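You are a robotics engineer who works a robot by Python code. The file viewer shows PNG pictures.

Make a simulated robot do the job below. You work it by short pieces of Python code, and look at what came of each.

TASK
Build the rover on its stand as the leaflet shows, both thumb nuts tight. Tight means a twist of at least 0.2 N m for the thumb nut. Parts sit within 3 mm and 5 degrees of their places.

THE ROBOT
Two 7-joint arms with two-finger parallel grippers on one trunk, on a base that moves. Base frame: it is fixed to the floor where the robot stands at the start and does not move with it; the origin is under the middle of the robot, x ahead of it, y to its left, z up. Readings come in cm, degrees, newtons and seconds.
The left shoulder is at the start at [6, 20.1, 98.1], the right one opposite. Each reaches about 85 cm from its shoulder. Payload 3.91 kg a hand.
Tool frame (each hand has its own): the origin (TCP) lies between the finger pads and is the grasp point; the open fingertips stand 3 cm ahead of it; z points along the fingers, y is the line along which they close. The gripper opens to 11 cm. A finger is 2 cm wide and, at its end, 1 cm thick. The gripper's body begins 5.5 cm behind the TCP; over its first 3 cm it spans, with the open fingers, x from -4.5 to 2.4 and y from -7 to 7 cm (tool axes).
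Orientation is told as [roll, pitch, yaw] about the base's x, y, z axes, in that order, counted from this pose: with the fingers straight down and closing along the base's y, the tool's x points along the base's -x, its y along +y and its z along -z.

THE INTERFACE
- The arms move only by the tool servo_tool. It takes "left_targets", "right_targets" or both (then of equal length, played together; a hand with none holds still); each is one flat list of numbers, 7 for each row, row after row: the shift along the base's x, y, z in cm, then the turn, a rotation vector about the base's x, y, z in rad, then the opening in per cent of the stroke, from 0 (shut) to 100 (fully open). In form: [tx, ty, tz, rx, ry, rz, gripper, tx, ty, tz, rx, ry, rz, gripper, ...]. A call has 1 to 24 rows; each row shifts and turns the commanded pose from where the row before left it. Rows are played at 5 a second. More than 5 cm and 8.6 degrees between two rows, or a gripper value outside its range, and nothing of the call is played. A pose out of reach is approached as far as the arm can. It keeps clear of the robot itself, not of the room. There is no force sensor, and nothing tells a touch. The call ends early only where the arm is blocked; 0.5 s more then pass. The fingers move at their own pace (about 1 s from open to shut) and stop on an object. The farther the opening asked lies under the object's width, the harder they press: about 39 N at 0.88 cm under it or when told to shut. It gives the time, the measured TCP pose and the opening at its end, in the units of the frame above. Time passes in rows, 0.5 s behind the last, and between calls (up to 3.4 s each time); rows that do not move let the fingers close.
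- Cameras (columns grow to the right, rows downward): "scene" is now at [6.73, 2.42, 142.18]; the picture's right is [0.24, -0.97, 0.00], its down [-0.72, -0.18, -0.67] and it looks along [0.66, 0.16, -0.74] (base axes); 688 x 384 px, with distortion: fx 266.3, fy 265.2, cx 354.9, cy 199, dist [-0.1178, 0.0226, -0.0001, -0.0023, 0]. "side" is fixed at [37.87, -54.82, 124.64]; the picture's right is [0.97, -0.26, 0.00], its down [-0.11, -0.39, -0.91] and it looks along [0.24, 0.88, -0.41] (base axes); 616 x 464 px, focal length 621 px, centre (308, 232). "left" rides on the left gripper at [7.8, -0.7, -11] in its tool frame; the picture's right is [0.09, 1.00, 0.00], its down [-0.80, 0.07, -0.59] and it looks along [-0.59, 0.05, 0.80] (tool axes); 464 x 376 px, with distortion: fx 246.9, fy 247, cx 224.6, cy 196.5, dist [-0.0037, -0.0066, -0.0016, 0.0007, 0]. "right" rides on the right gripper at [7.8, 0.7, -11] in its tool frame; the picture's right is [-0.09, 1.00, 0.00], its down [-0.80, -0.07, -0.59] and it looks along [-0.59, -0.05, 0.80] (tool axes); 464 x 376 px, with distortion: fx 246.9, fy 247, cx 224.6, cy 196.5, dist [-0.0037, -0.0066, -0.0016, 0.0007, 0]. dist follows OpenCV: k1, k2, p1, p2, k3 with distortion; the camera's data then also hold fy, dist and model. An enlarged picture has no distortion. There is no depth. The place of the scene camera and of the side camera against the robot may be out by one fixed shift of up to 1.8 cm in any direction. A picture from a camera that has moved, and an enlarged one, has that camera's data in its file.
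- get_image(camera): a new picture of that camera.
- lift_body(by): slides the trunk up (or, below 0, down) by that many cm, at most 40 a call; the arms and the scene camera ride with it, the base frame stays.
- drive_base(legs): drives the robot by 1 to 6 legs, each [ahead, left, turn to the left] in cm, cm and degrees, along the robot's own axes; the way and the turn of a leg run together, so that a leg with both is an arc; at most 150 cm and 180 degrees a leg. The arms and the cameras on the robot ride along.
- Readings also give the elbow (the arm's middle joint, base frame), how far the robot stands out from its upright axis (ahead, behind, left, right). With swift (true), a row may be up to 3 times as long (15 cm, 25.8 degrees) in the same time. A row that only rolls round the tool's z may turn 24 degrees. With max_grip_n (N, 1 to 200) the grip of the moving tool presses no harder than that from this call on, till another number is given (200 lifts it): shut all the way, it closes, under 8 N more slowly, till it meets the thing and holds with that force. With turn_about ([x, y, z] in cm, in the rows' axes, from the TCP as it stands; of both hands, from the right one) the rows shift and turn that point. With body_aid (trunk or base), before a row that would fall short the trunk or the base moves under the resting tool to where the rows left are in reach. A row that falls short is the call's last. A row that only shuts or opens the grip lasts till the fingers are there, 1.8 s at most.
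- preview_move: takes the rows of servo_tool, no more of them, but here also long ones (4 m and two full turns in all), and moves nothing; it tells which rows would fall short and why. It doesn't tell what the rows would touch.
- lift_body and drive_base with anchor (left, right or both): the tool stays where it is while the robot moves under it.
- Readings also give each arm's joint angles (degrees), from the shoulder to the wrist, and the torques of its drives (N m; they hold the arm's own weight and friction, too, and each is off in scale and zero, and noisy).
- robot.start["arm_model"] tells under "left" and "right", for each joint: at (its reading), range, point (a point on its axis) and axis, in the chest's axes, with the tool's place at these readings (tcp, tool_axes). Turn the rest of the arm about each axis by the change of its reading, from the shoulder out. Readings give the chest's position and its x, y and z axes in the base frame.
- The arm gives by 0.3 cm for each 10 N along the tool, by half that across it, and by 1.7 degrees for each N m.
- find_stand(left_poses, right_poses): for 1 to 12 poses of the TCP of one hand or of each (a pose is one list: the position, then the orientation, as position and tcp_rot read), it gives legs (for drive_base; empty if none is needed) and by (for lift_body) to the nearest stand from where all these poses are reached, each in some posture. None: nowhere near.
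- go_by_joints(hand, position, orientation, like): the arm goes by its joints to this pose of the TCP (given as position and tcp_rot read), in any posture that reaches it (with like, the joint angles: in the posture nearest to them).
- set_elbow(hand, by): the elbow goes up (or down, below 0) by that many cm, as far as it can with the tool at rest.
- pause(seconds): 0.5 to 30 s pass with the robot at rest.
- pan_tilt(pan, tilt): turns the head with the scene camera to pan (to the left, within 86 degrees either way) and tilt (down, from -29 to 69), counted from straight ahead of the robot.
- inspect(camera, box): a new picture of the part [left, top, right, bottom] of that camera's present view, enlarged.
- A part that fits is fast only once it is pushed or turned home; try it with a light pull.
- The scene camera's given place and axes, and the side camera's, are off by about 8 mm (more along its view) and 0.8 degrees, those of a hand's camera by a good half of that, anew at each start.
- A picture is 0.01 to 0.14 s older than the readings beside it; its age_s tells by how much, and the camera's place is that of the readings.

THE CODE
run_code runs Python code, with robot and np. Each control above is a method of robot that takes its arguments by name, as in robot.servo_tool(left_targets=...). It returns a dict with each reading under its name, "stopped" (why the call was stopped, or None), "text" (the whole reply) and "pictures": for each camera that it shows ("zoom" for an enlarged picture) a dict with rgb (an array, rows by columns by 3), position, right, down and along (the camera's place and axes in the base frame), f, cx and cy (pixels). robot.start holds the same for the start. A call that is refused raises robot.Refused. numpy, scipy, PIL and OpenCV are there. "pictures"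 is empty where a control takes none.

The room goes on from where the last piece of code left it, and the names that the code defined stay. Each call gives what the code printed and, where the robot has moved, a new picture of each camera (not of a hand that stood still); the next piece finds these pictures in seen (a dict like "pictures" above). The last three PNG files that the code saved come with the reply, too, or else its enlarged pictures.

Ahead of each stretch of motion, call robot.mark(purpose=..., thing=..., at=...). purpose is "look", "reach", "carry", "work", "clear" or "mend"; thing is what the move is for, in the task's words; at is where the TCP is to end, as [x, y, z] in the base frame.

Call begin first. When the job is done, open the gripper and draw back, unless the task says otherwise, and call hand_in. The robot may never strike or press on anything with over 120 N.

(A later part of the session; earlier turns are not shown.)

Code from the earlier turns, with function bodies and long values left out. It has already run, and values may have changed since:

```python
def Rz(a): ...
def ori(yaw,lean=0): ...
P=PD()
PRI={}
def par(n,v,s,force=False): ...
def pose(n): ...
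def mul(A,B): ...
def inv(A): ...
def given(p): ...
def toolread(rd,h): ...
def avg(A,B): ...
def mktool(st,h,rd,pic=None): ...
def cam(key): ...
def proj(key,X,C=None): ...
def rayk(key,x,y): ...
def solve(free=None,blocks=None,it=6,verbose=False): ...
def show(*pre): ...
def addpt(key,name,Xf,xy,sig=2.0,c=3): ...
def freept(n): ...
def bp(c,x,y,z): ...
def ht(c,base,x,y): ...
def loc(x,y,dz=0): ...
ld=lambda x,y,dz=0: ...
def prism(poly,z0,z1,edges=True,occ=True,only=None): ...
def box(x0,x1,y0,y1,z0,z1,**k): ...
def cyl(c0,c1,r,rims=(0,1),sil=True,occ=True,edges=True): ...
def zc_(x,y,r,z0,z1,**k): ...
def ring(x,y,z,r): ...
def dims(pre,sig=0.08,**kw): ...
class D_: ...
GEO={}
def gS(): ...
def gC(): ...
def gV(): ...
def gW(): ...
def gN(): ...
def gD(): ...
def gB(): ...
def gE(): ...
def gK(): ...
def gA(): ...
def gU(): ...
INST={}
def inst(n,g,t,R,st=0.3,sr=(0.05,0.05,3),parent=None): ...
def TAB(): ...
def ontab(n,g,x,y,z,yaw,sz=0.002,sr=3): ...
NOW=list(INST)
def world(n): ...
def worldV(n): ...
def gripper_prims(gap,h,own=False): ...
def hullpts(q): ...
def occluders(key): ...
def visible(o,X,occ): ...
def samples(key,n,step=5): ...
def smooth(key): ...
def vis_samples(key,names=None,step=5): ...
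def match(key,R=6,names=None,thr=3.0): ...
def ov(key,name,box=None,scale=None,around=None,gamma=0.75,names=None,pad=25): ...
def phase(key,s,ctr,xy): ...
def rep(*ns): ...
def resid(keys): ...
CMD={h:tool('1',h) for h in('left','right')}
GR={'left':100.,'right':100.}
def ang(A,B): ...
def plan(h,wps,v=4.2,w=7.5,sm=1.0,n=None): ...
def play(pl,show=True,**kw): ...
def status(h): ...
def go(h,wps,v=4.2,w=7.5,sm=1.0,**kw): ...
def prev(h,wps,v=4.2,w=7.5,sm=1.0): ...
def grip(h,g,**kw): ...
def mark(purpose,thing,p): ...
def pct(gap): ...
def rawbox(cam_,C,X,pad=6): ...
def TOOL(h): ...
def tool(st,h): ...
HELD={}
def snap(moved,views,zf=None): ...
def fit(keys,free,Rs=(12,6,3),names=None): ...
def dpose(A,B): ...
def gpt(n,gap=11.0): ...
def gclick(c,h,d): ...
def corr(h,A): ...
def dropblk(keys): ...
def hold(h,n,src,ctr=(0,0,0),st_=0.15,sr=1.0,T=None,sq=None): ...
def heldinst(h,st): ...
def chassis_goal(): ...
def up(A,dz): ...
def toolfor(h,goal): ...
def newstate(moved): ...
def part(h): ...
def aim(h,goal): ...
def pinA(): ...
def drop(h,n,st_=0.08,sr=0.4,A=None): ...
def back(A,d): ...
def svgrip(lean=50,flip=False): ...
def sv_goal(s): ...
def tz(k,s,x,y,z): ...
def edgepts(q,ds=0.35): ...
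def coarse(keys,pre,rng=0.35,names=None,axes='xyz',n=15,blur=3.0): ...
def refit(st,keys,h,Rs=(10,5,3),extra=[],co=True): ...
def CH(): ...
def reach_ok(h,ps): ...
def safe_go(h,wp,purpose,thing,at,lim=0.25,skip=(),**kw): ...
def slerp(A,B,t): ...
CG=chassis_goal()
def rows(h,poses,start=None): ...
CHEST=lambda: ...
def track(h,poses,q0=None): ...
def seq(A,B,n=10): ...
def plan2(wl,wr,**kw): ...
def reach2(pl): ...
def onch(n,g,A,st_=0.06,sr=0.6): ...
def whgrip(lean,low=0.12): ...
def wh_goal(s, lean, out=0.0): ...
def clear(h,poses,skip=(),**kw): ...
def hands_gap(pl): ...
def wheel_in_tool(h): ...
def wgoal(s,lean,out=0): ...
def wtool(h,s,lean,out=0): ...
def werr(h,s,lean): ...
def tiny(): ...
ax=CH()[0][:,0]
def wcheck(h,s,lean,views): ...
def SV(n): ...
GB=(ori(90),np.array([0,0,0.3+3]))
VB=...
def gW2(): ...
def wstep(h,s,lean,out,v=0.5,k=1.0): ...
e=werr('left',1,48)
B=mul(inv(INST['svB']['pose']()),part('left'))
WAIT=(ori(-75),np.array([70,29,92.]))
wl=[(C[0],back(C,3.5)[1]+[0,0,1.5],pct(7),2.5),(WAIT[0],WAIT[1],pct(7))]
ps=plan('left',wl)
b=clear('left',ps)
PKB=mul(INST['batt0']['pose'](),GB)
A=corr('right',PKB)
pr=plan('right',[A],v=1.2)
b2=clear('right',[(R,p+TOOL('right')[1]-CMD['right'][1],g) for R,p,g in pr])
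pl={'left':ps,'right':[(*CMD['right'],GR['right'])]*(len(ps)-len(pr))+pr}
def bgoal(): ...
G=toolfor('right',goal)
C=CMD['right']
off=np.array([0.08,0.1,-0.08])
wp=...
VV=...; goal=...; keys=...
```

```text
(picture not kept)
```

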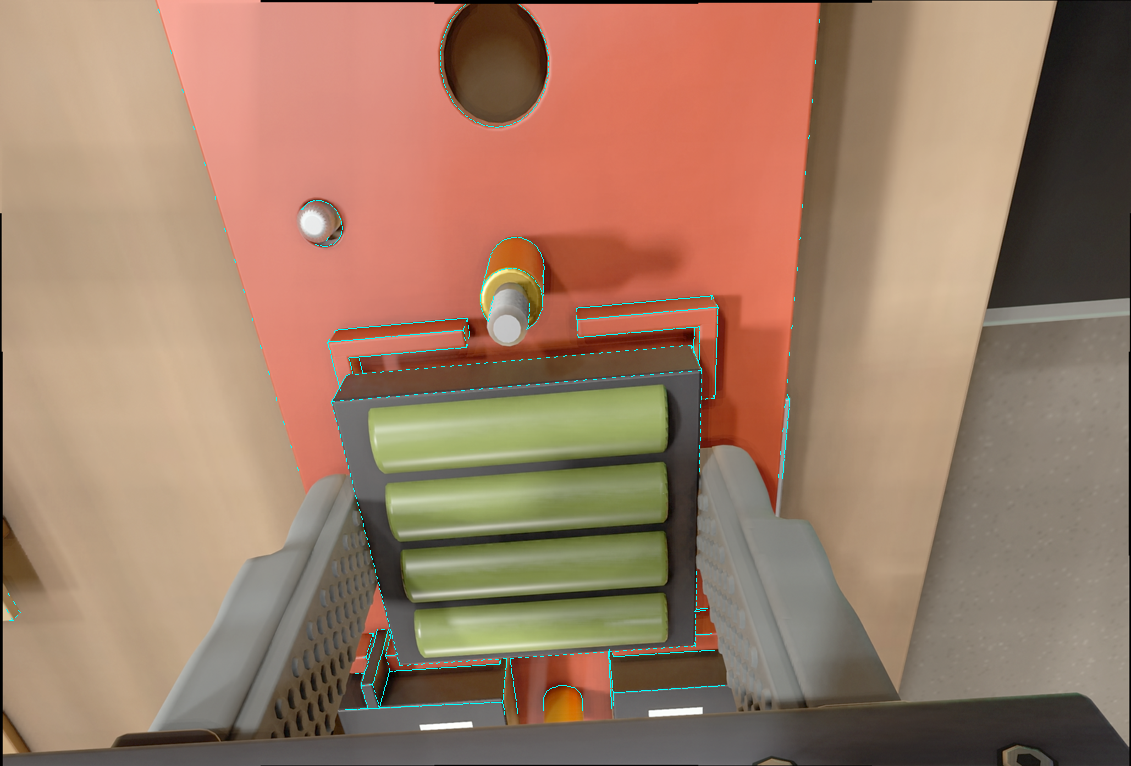

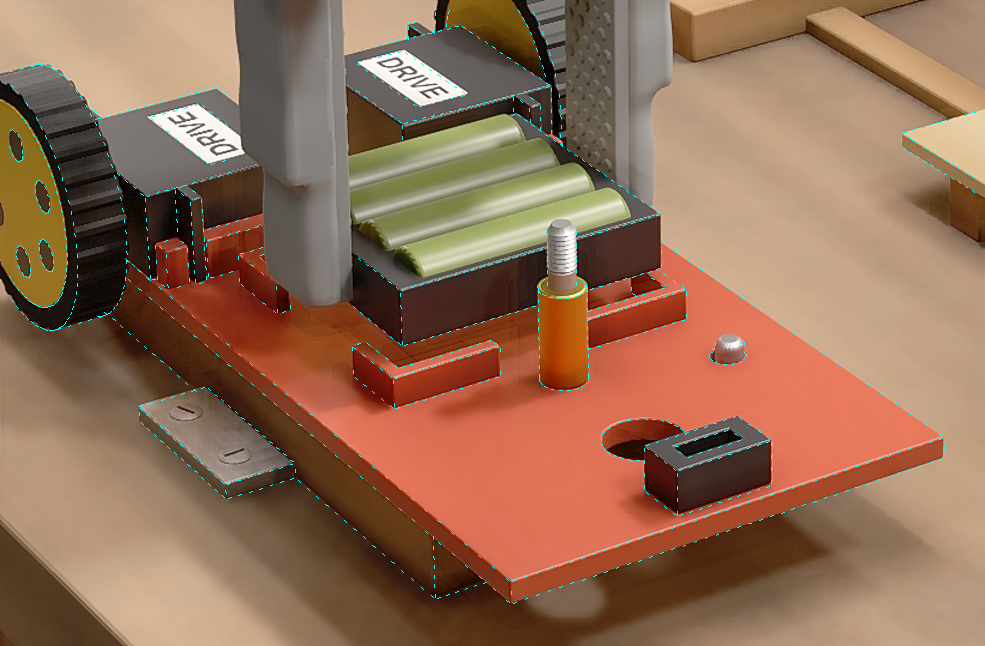

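```python
def lower(h,goal,zs,k=0.9,rot=False):
    A=part(h); e=A[1]-goal[1]; C=CMD[h]; R=goal[0]@A[0].T@C[0] if rot else C[0]
    d=np.zeros(3)
    if rot: t=A[1]-TOOL(h)[1]; d=t-goal[0]@A[0].T@t
    play({h:[(R,C[1]+d+[-k*e[0],-k*e[1],z-e[2]],0) for z in zs]})
lower('right',goal,[0.95,0.8,0.45])
st,keys=snap(['right'],VV); refit(st,keys,'right'); e=dpose(part('right'),goal); print('part-goal',e)
if e[0][2]<0.58:
    lower('right',goal,[0.15,-0.15,-0.35],k=0.5)
    st,keys=snap(['right'],VV); refit(st,keys,'right',extra=['o_btH','o_ch.']); goal=bgoal(); print('part-goal',dpose(part('right'),goal),'ch',dpose(CH(),CG))
ov(keys[1],'b.png',gamma=.6,scale=1.2)
```

```text
t 109.3 right cmd [59.46  9.85 84.6 ] read-cmd [-0.05 -0.15 -0.02] [ 0.29  0.02 -0.07] gap 6.12 q [-20.1, 51.0, 25.9, 95.2, -42.0, 58.6, -21.6] tq [-4.98, -15.37, 3.3, -3.08, -0.12, -0.05, 0.04] chest z 98.08
coarse [ 0.03 -0.    0.23]
R47 {'stand': (24, 0.54), 'deck0': (3, 1.76), 'ch': (851, 0.61), 'svA': (36, 0.76), 'svB': (96, 0.94), 'btH@47': (202, 0.36)}
D47 {'stand': (115, 0.56), 'deck0': (33, 0.14), 'ch': (581, 0.42), 'svA': (118, 0.89), 'svB': (143, 0.69), 'whA': (182, 0.42), 'whB': (28, 0.63), 'btH@47': (102, 0.58)}
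true-cmd ([-0.004, -0.12, 0.216], [0.32, -0.05, -0.03])
part-goal ([-0.01, -0.07, 0.645], [0.32, -0.11, -0.11])
b.png = ('D47', 0, 0, 1.2)
at 109 s; pictures: scene, right, side, b.png
```

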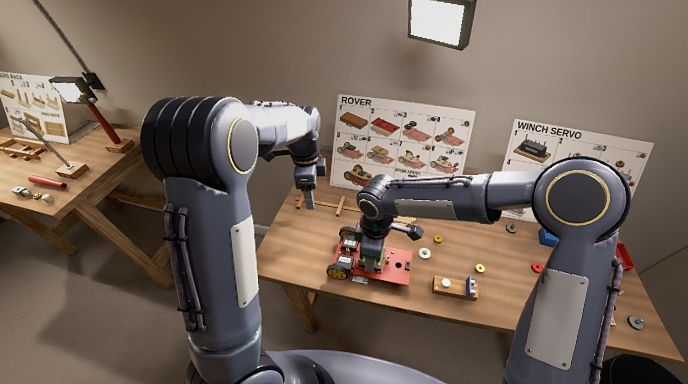

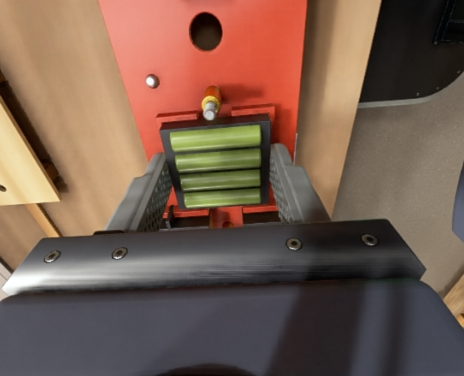

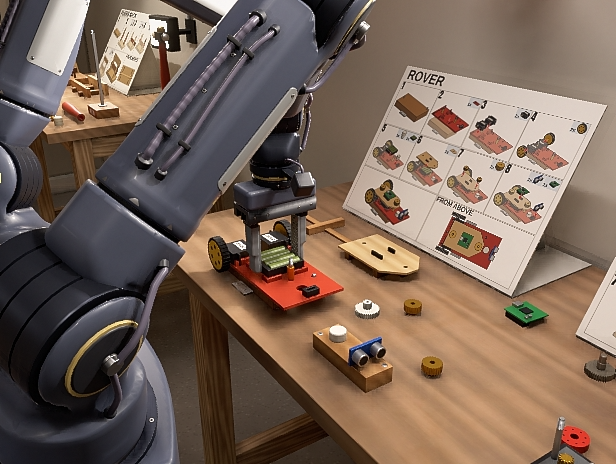

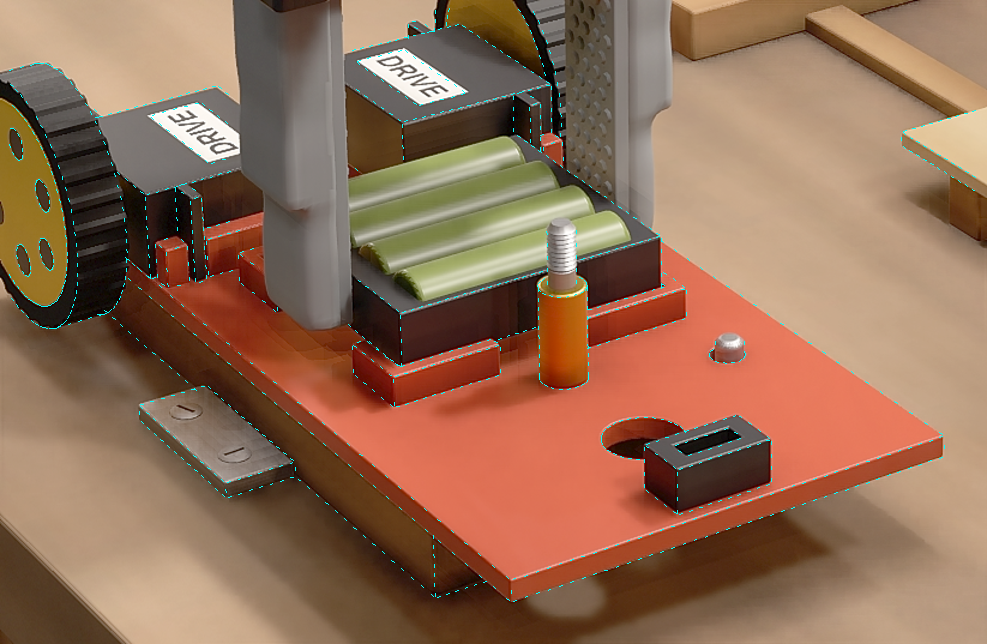

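```python
lower('right',goal,[0.65,0.45,0.3],k=1.0)
st,keys=snap(['right'],VV); refit(st,keys,'right'); e=dpose(part('right'),goal); print('part-goal',e)
if e[0][2]<0.52:
    lower('right',goal,[0.05,-0.3],k=0.5)
    st,keys=snap(['right'],VV); refit(st,keys,'right',extra=['o_btH','o_ch.']); goal=bgoal(); print('part-goal',dpose(part('right'),goal),'ch',dpose(CH(),CG))
ov(keys[1],'b.png',gamma=.6,scale=1.2)
```

```text
t 110.3 right cmd [59.47  9.92 84.25] read-cmd [-0.08 -0.17 -0.1 ] [ 0.29  0.12 -0.07] gap 6.12 q [-20.1, 51.5, 25.6, 95.3, -42.3, 58.1, -21.4] tq [-5.14, -16.13, 3.67, -3.86, -0.13, -0.09, 0.04] chest z 98.07
coarse [0.03 0.07 0.21]
R48 {'stand': (21, 0.66), 'ch': (888, 0.64), 'svA': (28, 0.78), 'svB': (81, 0.68), 'btH@48': (167, 0.35)}
D48 {'stand': (115, 0.55), 'deck0': (33, 0.15), 'ch': (600, 0.49), 'svA': (120, 1.08), 'svB': (153, 0.84), 'whA': (177, 0.63), 'whB': (27, 0.81), 'btH@48': (85, 0.73)}
true-cmd ([-0.019, -0.163, 0.125], [0.33, -0.04, 0.06])
part-goal ([-0.016, -0.043, 0.209], [0.34, -0.1, -0.02])
t 110.8 right cmd [59.48  9.94 83.74] read-cmd [-0.04 -0.1   0.34] [-0.1  -0.09  0.03] gap 6.12 q [-20.4, 51.8, 25.5, 94.9, -42.4, 58.4, -21.4] tq [-4.61, -11.82, 2.53, -2.2, 0.02, -0.29, 0.05] chest z 98.05
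coarse [0.05 0.03 0.14]
R49 {'stand': (20, 0.12), 'ch': (928, 0.55), 'svA': (26, 0.87), 'svB': (79, 0.68), 'btH@49': (170, 0.32)}
D49 {'stand': (119, 0.56), 'deck0': (33, 0.15), 'ch': (599, 0.45), 'svA': (119, 0.87), 'svB': (158, 0.7), 'whA': (182, 0.42), 'whB': (24, 0.46), 'btH@49': (84, 0.62)}
true-cmd ([-0.006, -0.126, 0.476], [0.08, 0.1, -0.06])
part-goal ([0.005, 0.037, 0.043], [0.12, -0.06, -0.08]) ch ([-0.049, -0.005, 0.071], [0.01, 0.04, 0.05])
b.png = ('D49', 0, 0, 1.2)
at 111 s; pictures: scene, right, side, b.png
```

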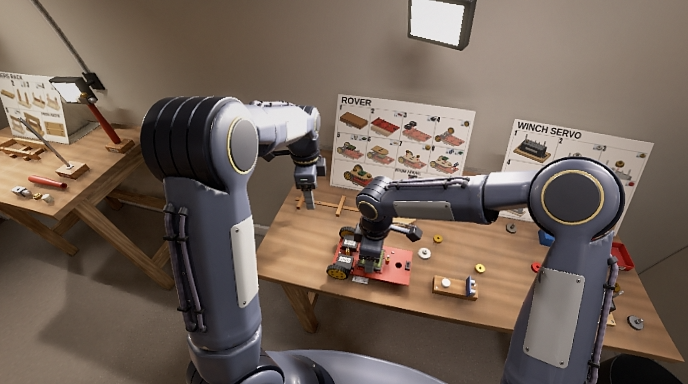

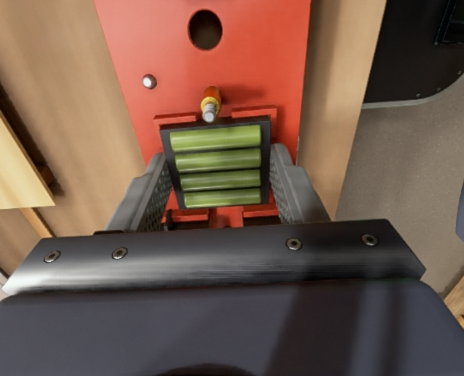

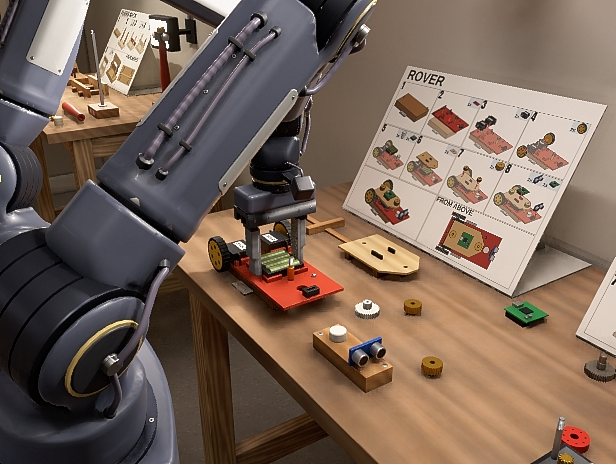

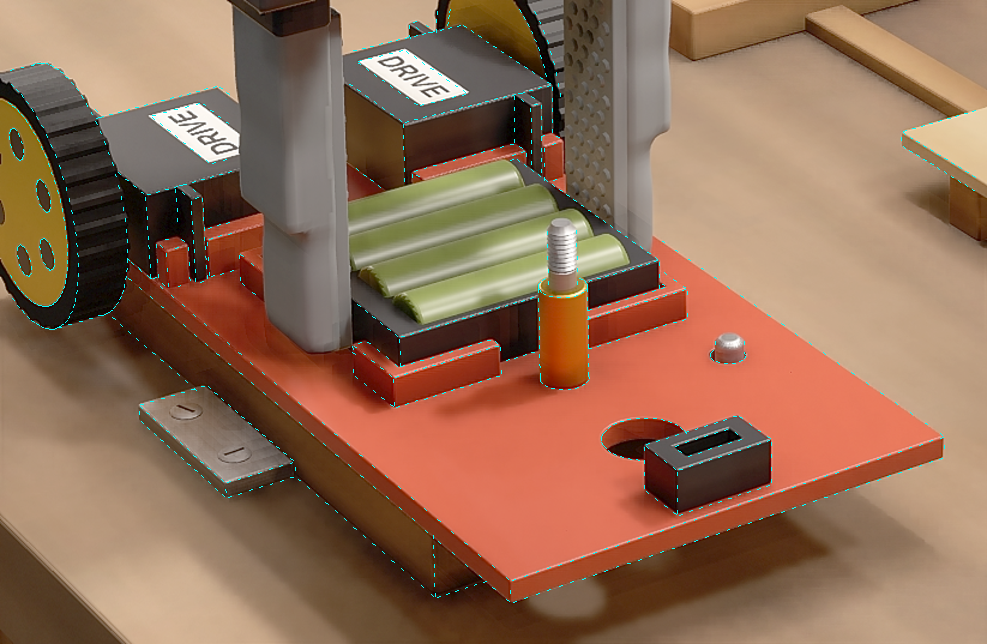

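```python
A=part('right'); del HELD['right']; onch('batt','batt',A)
C=CMD['right']; mark('clear','battery',C[1]+[0,0,6])
play({'right':[(C[0],C[1]+[0,0,0.35],pct(7.2))]*2},show=False)
def step_grip(ps,sched):
    out=[]
    for i,(R,p,g) in enumerate(ps):
        g=[v for k,v in sched if i>=k][-1]; out.append((R,p,g))
    return out
GC=(ori(91),np.array([0,0,0.25+3])); PKC=mul(INST['cas0']['pose'](),GC); C=CMD['right']; off=np.array([0,0.1,-0.1])
wr=[(C[0],C[1]+[0,0,5],None,2.8),(PKC[0],PKC[1]+off+[0,0,5]),(PKC[0],PKC[1]+off+[0,0,2.0],None,2)]
ps=step_grip(plan('right',wr),[(0,pct(7.2)),(3,pct(3.6))]); b=clear('right',ps); tiny()
if reach_ok('right',ps) and all(v[0]>.1 for v in b.values()):
    mark('reach','caster',PKC[1]); play({'right':ps})
    st,keys=snap(['right'],{'right':[120,20,330,240],'side':['batt','ch']})
    refit(st,keys,'right',extra=['o_ch.','o_batt.']); print('tool-grasp',dpose(TOOL('right'),PKC),'batt',dpose(INST['batt']['pose'](),bgoal())); ov(keys[0],'a.png',scale=.6)
```

```text
10 rows; clearance {('stand', 'tip'): (1.01, 0.5), ('ch', 'tip'): (0.46, 0.5), ('batt', 'tip'): (0.5, 1.0), ('batt', 'finger'): (0.92, 0.5), ('cas0', 'tip'): (1.02, 10.0)}
t 113.9 right cmd [57.32 -9.29 85.37] read-cmd [ 0.03 -0.12 -0.11] [ 0.25  0.25 -0.4 ] gap 3.62 q [3.5, 28.8, 24.4, 117.1, -40.3, 51.0, -41.4] tq [-4.05, -11.81, 2.76, -2.98, -0.11, -0.09, 0.03] chest z 98.02
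coarse [-0.03  0.15  0.23]
R50 {'block': (100, 0.38), 'cas0': (118, 0.38), 'sen0': (364, 0.63)}
D50 {'stand': (123, 0.46), 'ch': (503, 0.42), 'svA': (162, 0.93), 'svB': (100, 0.82), 'whA': (183, 0.46), 'whB': (3, 0.46), 'batt': (81, 0.22)}
true-cmd ([-0.031, 0.044, 0.152], [0.35, 0.14, -0.43])
tool-grasp ([-0.031, 0.144, 2.052], [0.35, 0.14, -0.43]) batt ([0.003, 0.041, 0.051], [0.34, -0.05, 0.06])
a.png = ('R50', 0, 0, 0.6)
at 114 s; pictures: scene, right, side, t.png, a.png
```

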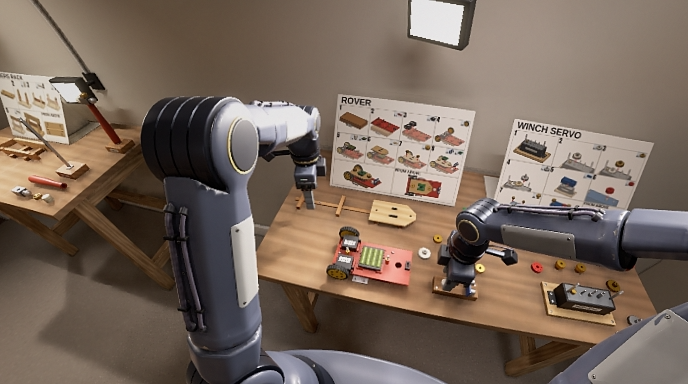

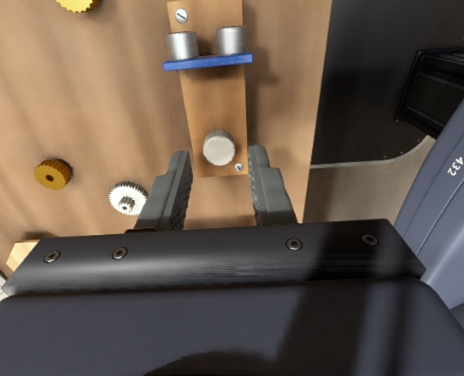

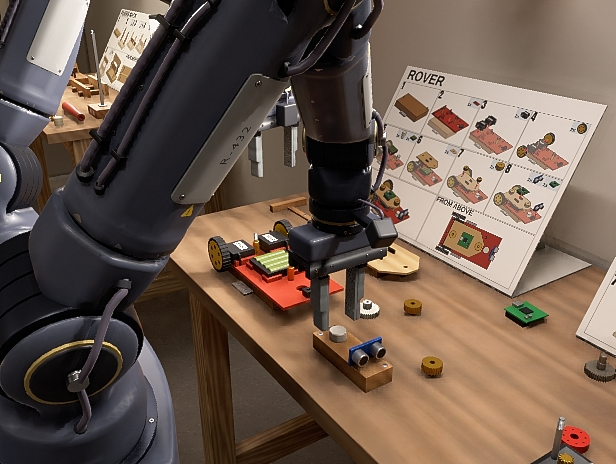

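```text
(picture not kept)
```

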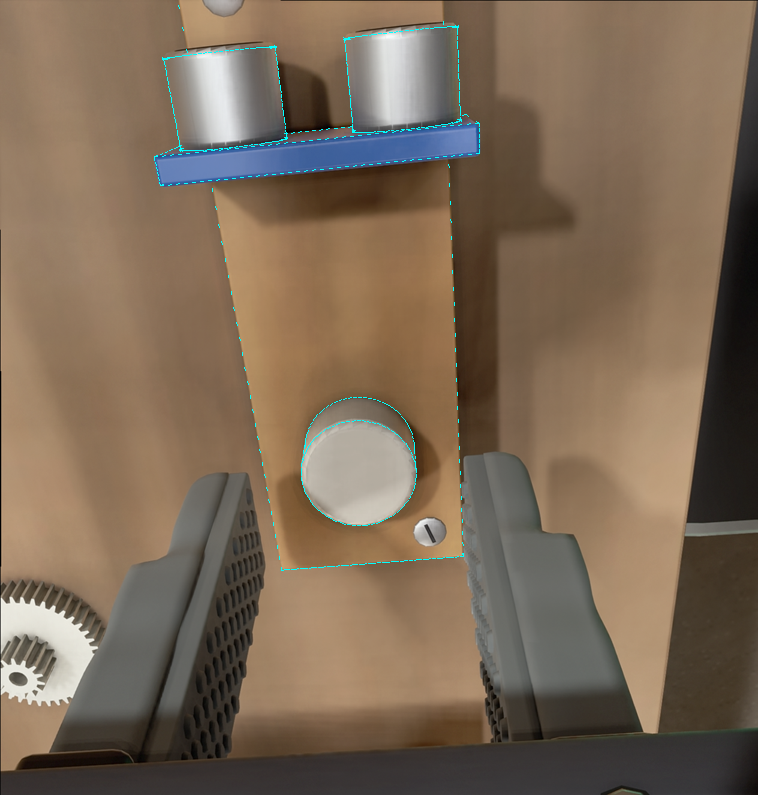

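```python
A=corr('right',PKC); go('right',[(A[0],A[1]+[0,0.04,0.02])],v=1.2,sm=.6); grip('right',0,max_grip_n=30)
hold('right','caH','cas0',T=PKC,sr=1.0)
st,keys=snap(['right'],{'right':[150,20,300,220],'side':['caH','block']})
print(coarse(keys[:1],'Tr_'+st,names=NOW)); fit(keys,['Tr_'+st+'.'],names=NOW,Rs=(8,4,3)); print(coarse(keys,'o_caH',names=['caH'],rng=.3)); fit(keys,['o_caH','Tr_'+st+'.'],Rs=(6,3)); print('grip',dpose(inv(pose('o_caH')),GC)); rep('caH@'+st)
def cgoal(): return mul(CH(),(Rz(-1),np.array([0,P['dC.cy'],0])))
goal=cgoal(); G=toolfor('right',goal); C=CMD['right']; off=np.array([0,0.1,-0.1])
wp=[(C[0],C[1]+[0,0,3.0],None,1.5),(C[0],C[1]+[0,0.5,5.2],None,2.5),(G[0],G[1]+off+[0,-.5,4.6]),(G[0],G[1]+off+[0,0,2.6],None,1.5)]
if safe_go('right',wp,'carry','caster',G[1],lim=.15):
    VV={'right':[60,10,400,240],'side':[270,225,350,310]}
    st,keys=snap(['right'],VV); refit(st,keys,'right',extra=['o_caH']); print('part-goal',dpose(part('right'),goal)); ov(keys[0],'a.png',gamma=.6,scale=.5); ov(keys[1],'b.png',gamma=.6,scale=1.8)
```

```text
t 115.0 right cmd [57.35 -9.4  83.33] read-cmd [-0.05 -0.03 -0.16] [ 0.2   0.28 -0.43] gap 3.62 q [3.7, 32.1, 23.5, 117.8, -44.2, 48.4, -38.9] tq [-4.15, -12.65, 2.86, -2.63, -0.09, -0.05, 0.0] chest z 98.04
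t 116.3 right cmd [57.35 -9.4  83.33] read-cmd [-0.07 -0.2   0.07] [0.4  0.28 0.17] gap 2.07 q [3.9, 31.8, 23.6, 117.9, -44.2, 48.4, -39.5] tq [-3.62, -11.66, 3.17, -2.92, 0.01, -0.01, -0.08] chest z 98.04
[-0.    0.15 -0.05]
R51 {'block': (59, 0.51), 'sen0': (385, 0.74)}
D51 {'block': (215, 0.41), 'sen0': (319, 0.33)}
[ 0.07  0.   -0.09]
R51 {'block': (59, 0.77), 'sen0': (386, 0.71), 'caH@51': (98, 0.52)}
D51 {'block': (216, 0.41), 'sen0': (319, 0.33), 'caH@51': (56, 0.4)}
grip ([-0.008, 0.121, -0.085], [-1.25, -0.19, -0.0])
caH@51 [57.31, -9.41, 80.243] [1.29, 0.16, 0.57]
10 rows; clearance {('block', 'tip'): (0.27, 0.5), ('block', 'held'): (0.13, 0.5)}
t 118.8 right cmd [59.61  3.08 86.55] read-cmd [-0.08  0.01 -0.12] [-0.06  0.08  0.16] gap 2.06 q [-13.7, 42.6, 25.6, 101.9, -40.9, 59.5, -27.9] tq [-4.55, -14.64, 3.62, -3.39, -0.03, -0.02, 0.01] chest z 98.04
coarse [-0.    0.08 -0.03]
R52 {'stand': (28, 2.23), 'deck0': (51, 0.57), 'ch': (547, 0.55), 'batt': (21, 1.02), 'caH@52': (97, 0.39)}
D52 {'stand': (20, 0.79), 'deck0': (67, 0.13), 'ch': (368, 0.37), 'svB': (104, 0.66), 'whB': (3, 0.46), 'batt': (48, 0.19), 'caH@52': (58, 0.45)}
true-cmd ([-0.03, 0.033, -0.081], [-0.07, 0.04, 0.16])
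part-goal ([-0.043, 0.106, 2.443], [-1.49, 0.07, 0.16])
a.png = ('R52', 0, 0, 0.5)
b.png = ('D52', 0, 0, 1.8)
at 119 s; pictures: scene, right, side, a.png, b.png
```

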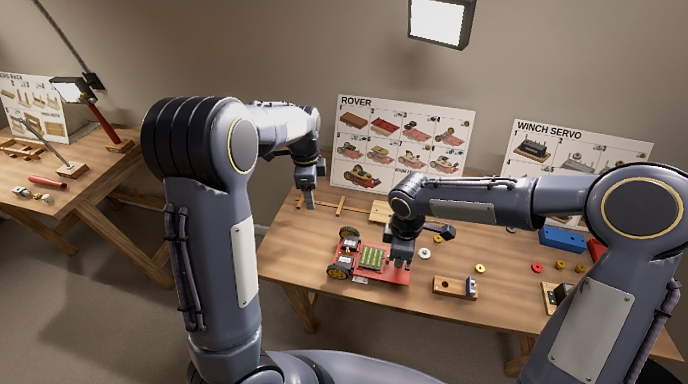

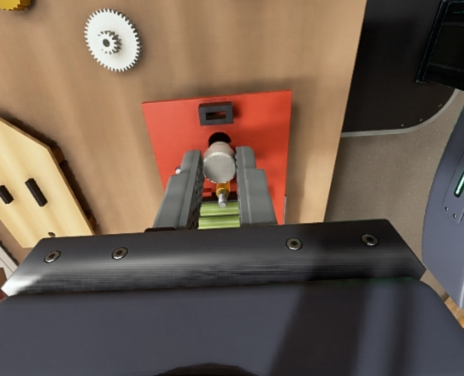

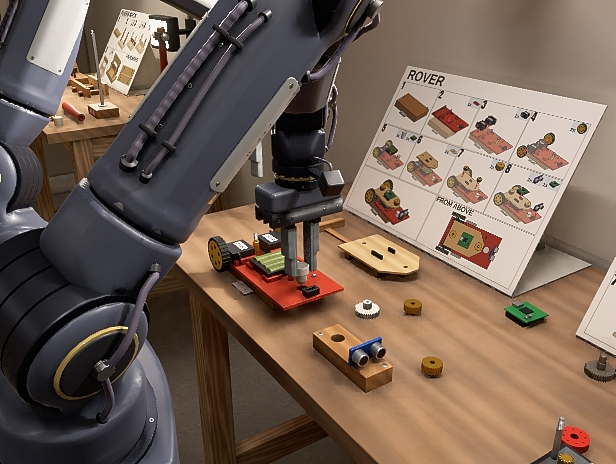

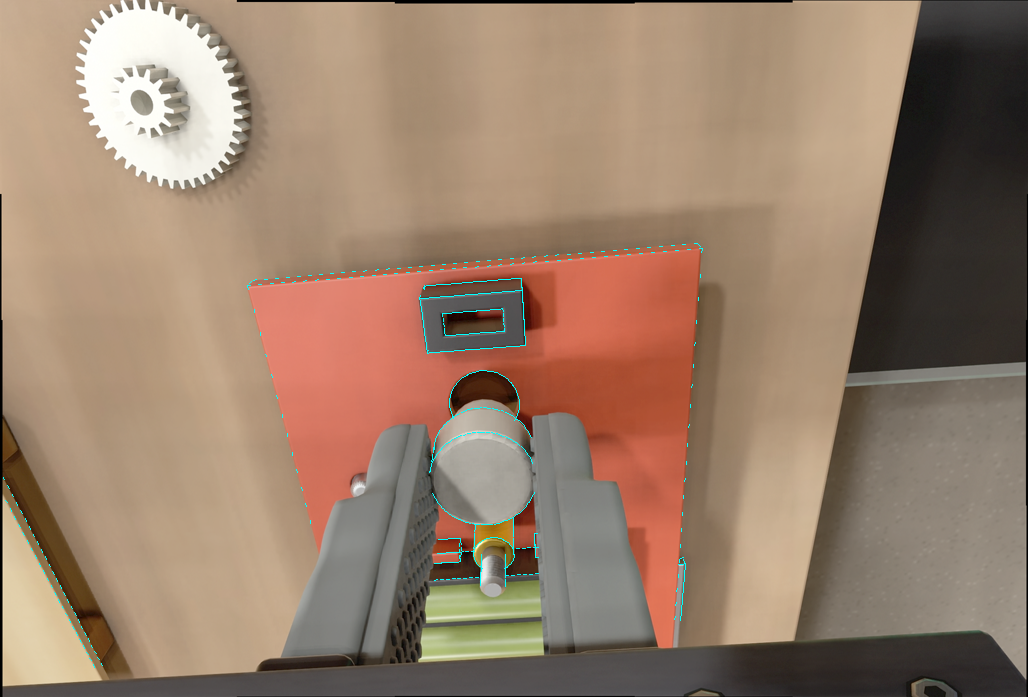

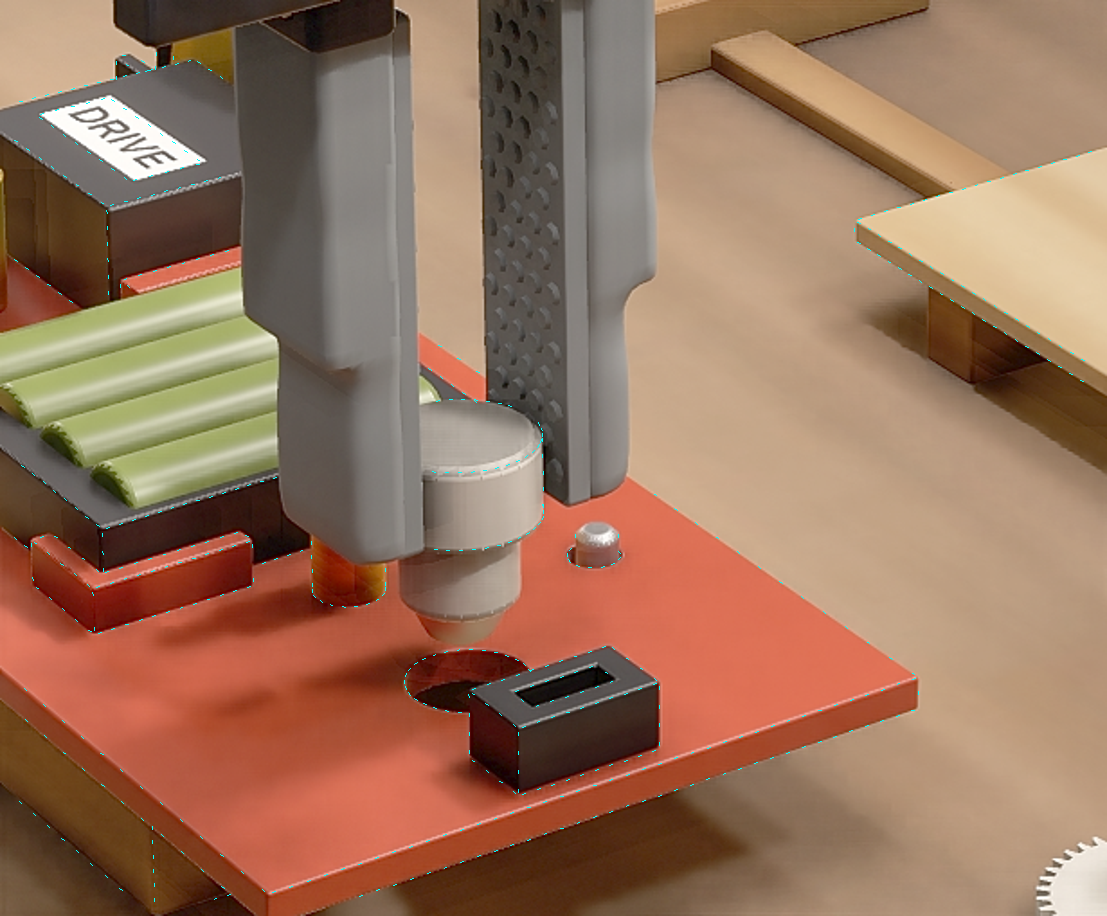

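```python
par('dA.sr',0.79,0.05); par('dA.sl',1.05,0.2)
def gA2():
    d=D_('dA'); return gA()+[zc_(0,0,d.sr,-d.sl,0,rims=(0,))]
GEO['caster2']=gA2; dropblk(keys); HELD['right']=('caH','caster2'); heldinst('right',st)
refit(st,keys,'right',extra=['o_caH','dA.s'],co=False,Rs=(8,5,3)); show('dA'); print('part-goal',dpose(part('right'),goal),'grip',dpose(inv(pose('o_caH')),GC))
lower('right',goal,[2.1,1.65,1.3],rot=True)
st,keys=snap(['right'],VV); refit(st,keys,'right'); e=dpose(part('right'),goal); print('part-goal',e); ov(keys[1],'b.png',gamma=.6,scale=1.5)
```

```text
R52 {'stand': (28, 2.24), 'deck0': (51, 0.59), 'ch': (546, 0.56), 'batt': (21, 1.04), 'caH@52': (125, 0.38)}
D52 {'stand': (20, 0.79), 'deck0': (67, 0.13), 'ch': (368, 0.37), 'svB': (104, 0.66), 'whB': (3, 0.46), 'batt': (48, 0.19), 'caH@52': (90, 0.41)}
true-cmd ([-0.03, 0.034, -0.081], [-0.08, 0.04, 0.16])
dA .r=1.085(0.004) .h=1.224(0.016) .sr=0.793(0.007) .sl=1.087(0.018)
part-goal ([-0.045, 0.113, 2.439], [-1.25, 0.32, 0.16]) grip ([-0.01, 0.073, -0.102], [-0.08, -0.47, 0.0])
t 119.7 right cmd [59.64  2.91 85.42] read-cmd [-0.12 -0.15 -0.14] [ 0.09  0.12 -0.38] gap 2.06 q [-12.6, 42.9, 25.1, 103.5, -41.7, 56.2, -27.3] tq [-4.62, -14.31, 3.24, -3.12, -0.11, -0.11, 0.04] chest z 98.04
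coarse [0.03 0.11 0.21]
R53 {'stand': (23, 2.25), 'deck0': (40, 0.51), 'ch': (580, 0.54), 'batt': (22, 1.26), 'caH@53': (126, 0.34)}
D53 {'stand': (16, 0.45), 'deck0': (67, 0.14), 'ch': (329, 0.38), 'svB': (75, 0.66), 'batt': (52, 0.18), 'caH@53': (81, 0.51)}
true-cmd ([-0.032, -0.04, 0.055], [0.07, 0.02, -0.15])
part-goal ([-0.006, -0.055, 1.435], [0.15, -0.02, -0.32])
b.png = ('D53', 0, 0, 1.5)
at 120 s; pictures: scene, right, side, b.png
```

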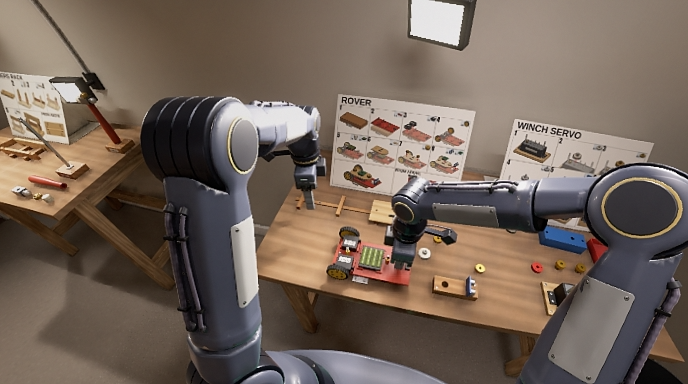

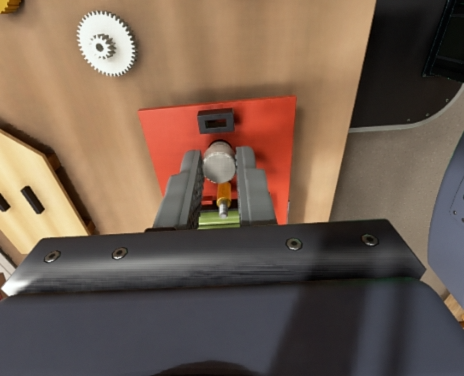

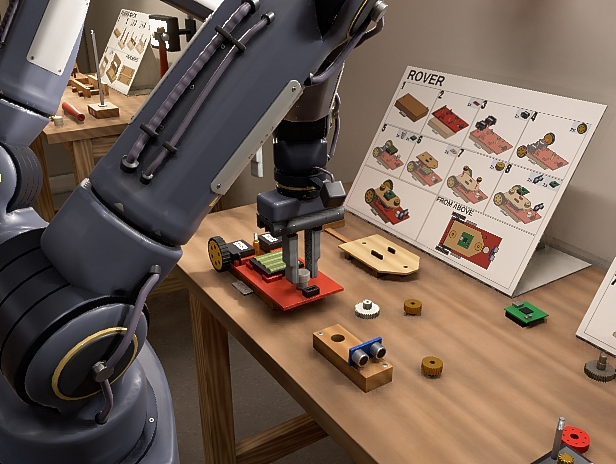

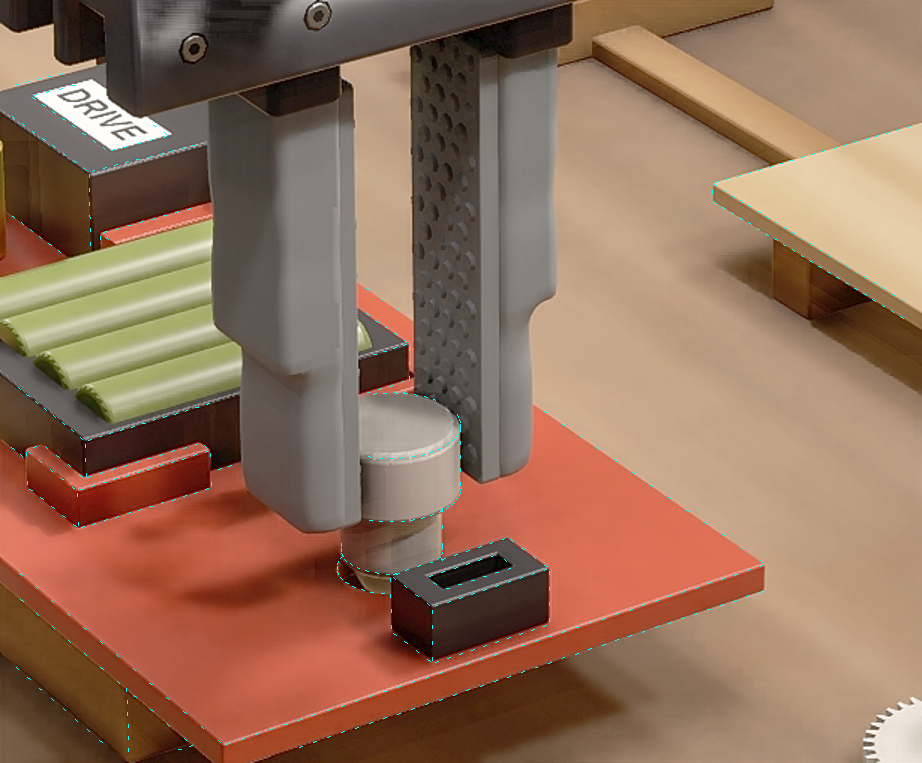

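```python
VV={'right':[100,60,340,240],'side':['ch','whA']}
lower('right',goal,[1.2,0.95,0.7],k=0.9)
st,keys=snap(['right'],VV); refit(st,keys,'right',extra=['o_ch.']); goal=cgoal(); e=dpose(part('right'),goal); print('part-goal',e,'ch',dpose(CH(),CG))
if e[0][2]<0.9:
    mark('work','caster',toolfor('right',goal)[1]); lower('right',goal,[0.4,0.1,-0.15,-0.4],k=0.5)
    st,keys=snap(['right'],VV); refit(st,keys,'right',extra=['o_caH','o_ch.']); goal=cgoal(); print('part-goal',dpose(part('right'),goal),'ch',dpose(CH(),CG),'grip',dpose(inv(pose('o_caH')),GC))
ov(keys[1],'b.png',gamma=.6,scale=1.3)
```

```text
t 120.6 right cmd [59.64  2.96 84.68] read-cmd [-0.17 -0.1  -0.05] [ 0.09  0.02 -0.38] gap 2.06 q [-11.8, 44.0, 26.0, 103.7, -43.3, 55.8, -26.1] tq [-4.26, -13.92, 3.57, -3.02, -0.06, -0.15, 0.01] chest z 98.07
coarse [-0.    0.1   0.15]
R54 {'stand': (19, 0.14), 'ch': (597, 0.59), 'batt': (21, 1.1), 'caH@54': (97, 0.47)}
D54 {'stand': (123, 0.46), 'deck0': (33, 0.23), 'ch': (533, 0.43), 'svA': (158, 0.89), 'svB': (55, 0.9), 'whA': (277, 0.47), 'batt': (81, 0.15), 'caH@54': (58, 0.52)}
true-cmd ([-0.069, -0.062, 0.157], [0.03, 0.07, -0.17])
part-goal ([-0.016, 0.003, 0.778], [0.17, -0.02, -0.31]) ch ([-0.038, 0.029, 0.05], [0.01, 0.09, 0.06])
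t 121.6 right cmd [59.65  2.96 83.5 ] read-cmd [-0.09 -0.07  0.48] [-0.01  0.02 -0.38] gap 2.06 q [-11.9, 44.8, 25.4, 103.8, -43.9, 55.0, -25.8] tq [-3.33, -8.0, 1.49, -1.39, 0.0, -0.51, -0.08] chest z 98.1
coarse [-0.05  0.08  0.12]
R55 {'stand': (11, 0.13), 'ch': (577, 0.6), 'batt': (20, 0.97), 'caH@55': (97, 0.53)}
D55 {'stand': (121, 0.46), 'deck0': (33, 0.21), 'ch': (519, 0.39), 'svA': (158, 0.94), 'svB': (26, 0.44), 'whA': (277, 0.47), 'batt': (79, 0.16), 'caH@55': (38, 0.43)}
true-cmd ([-0.05, -0.084, 0.631], [0.01, 0.09, -0.17])
part-goal ([0.018, 0.006, 0.031], [1.54, -0.59, -0.33]) ch ([-0.031, 0.037, 0.049], [0.03, 0.04, 0.1]) grip ([0.007, 0.117, -0.058], [-1.49, 0.16, -0.0])
b.png = ('D55', 0, 0, 1.3)
at 122 s; pictures: scene, right, side, b.png
```

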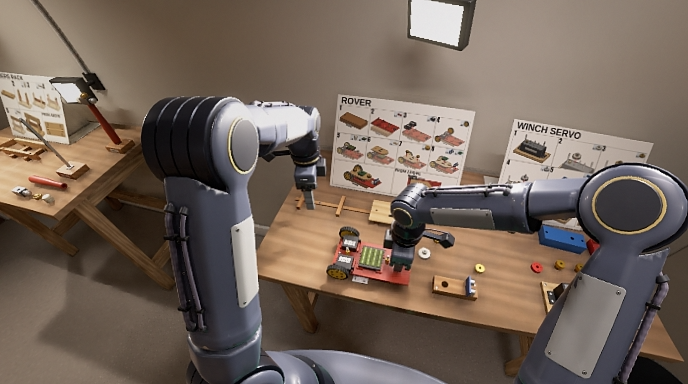

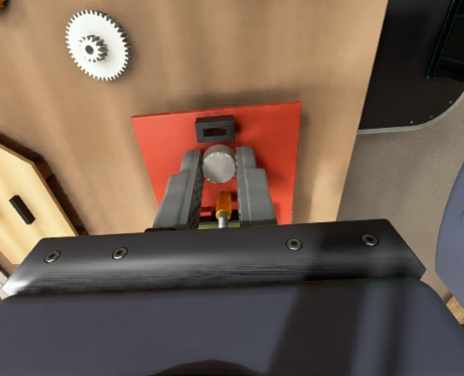

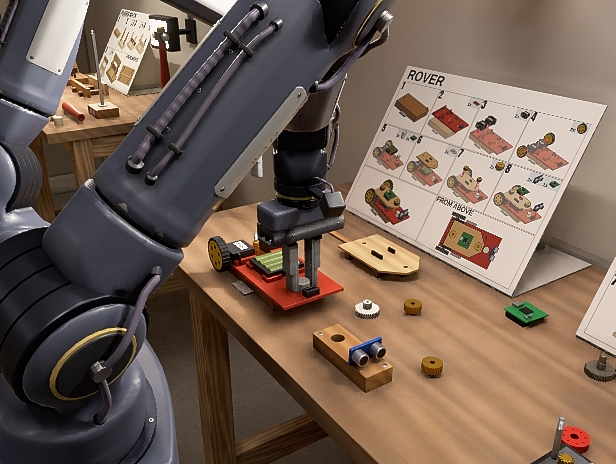

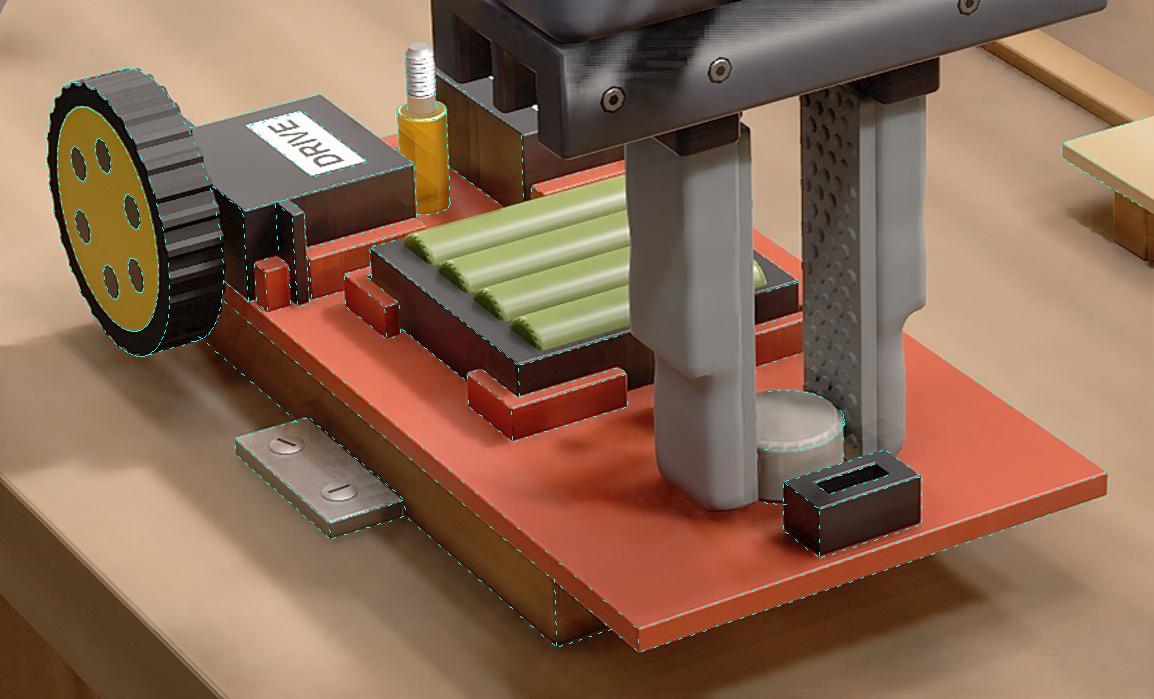

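```python
C=CMD['right']; go('right',[(C[0],C[1]+[0,0,0.85])],v=.45,sm=.5)
st,keys=snap(['right'],VV); print(coarse(keys[1:],'o_ch',axes='z',rng=.3,names=['ch']))
PRI['o_ch.a']=(P['o_ch.a'],1.5); PRI['o_ch.z']=(P['o_ch.z'],0.3)
refit(st,keys,'right',extra=['o_ch.'],Rs=(12,8,5,3)); goal=cgoal(); print('part-goal',dpose(part('right'),goal),'ch',dpose(CH(),CG))
ov(keys[1],'b.png',gamma=.6,scale=1.3)
```

```text
t 122.7 right cmd [59.65  2.96 84.35] read-cmd [-0.   -0.18 -0.16] [-0.11  0.22 -0.18] gap 2.06 q [-11.9, 44.4, 25.5, 103.7, -43.6, 55.5, -26.1] tq [-4.34, -15.59, 4.25, -3.44, -0.02, -0.08, -0.06] chest z 98.06
[0.15]
coarse [-0.03  0.07  0.08]
R56 {'stand': (12, 2.96), 'ch': (581, 0.56), 'batt': (20, 0.97), 'caH@56': (95, 0.41)}
D56 {'stand': (121, 0.46), 'deck0': (33, 0.21), 'ch': (519, 0.4), 'svA': (162, 0.98), 'svB': (36, 0.63), 'whA': (280, 0.48), 'batt': (78, 0.18), 'caH@56': (38, 0.46)}
true-cmd ([-0.005, -0.175, -0.021], [-0.14, 0.25, -0.1])
part-goal ([0.011, 0.006, 0.034], [1.96, -0.45, -0.4]) ch ([-0.004, -0.062, 0.177], [-0.54, 0.07, 0.24])
b.png = ('D56', 0, 0, 1.3)
at 123 s; pictures: scene, side, b.png
```

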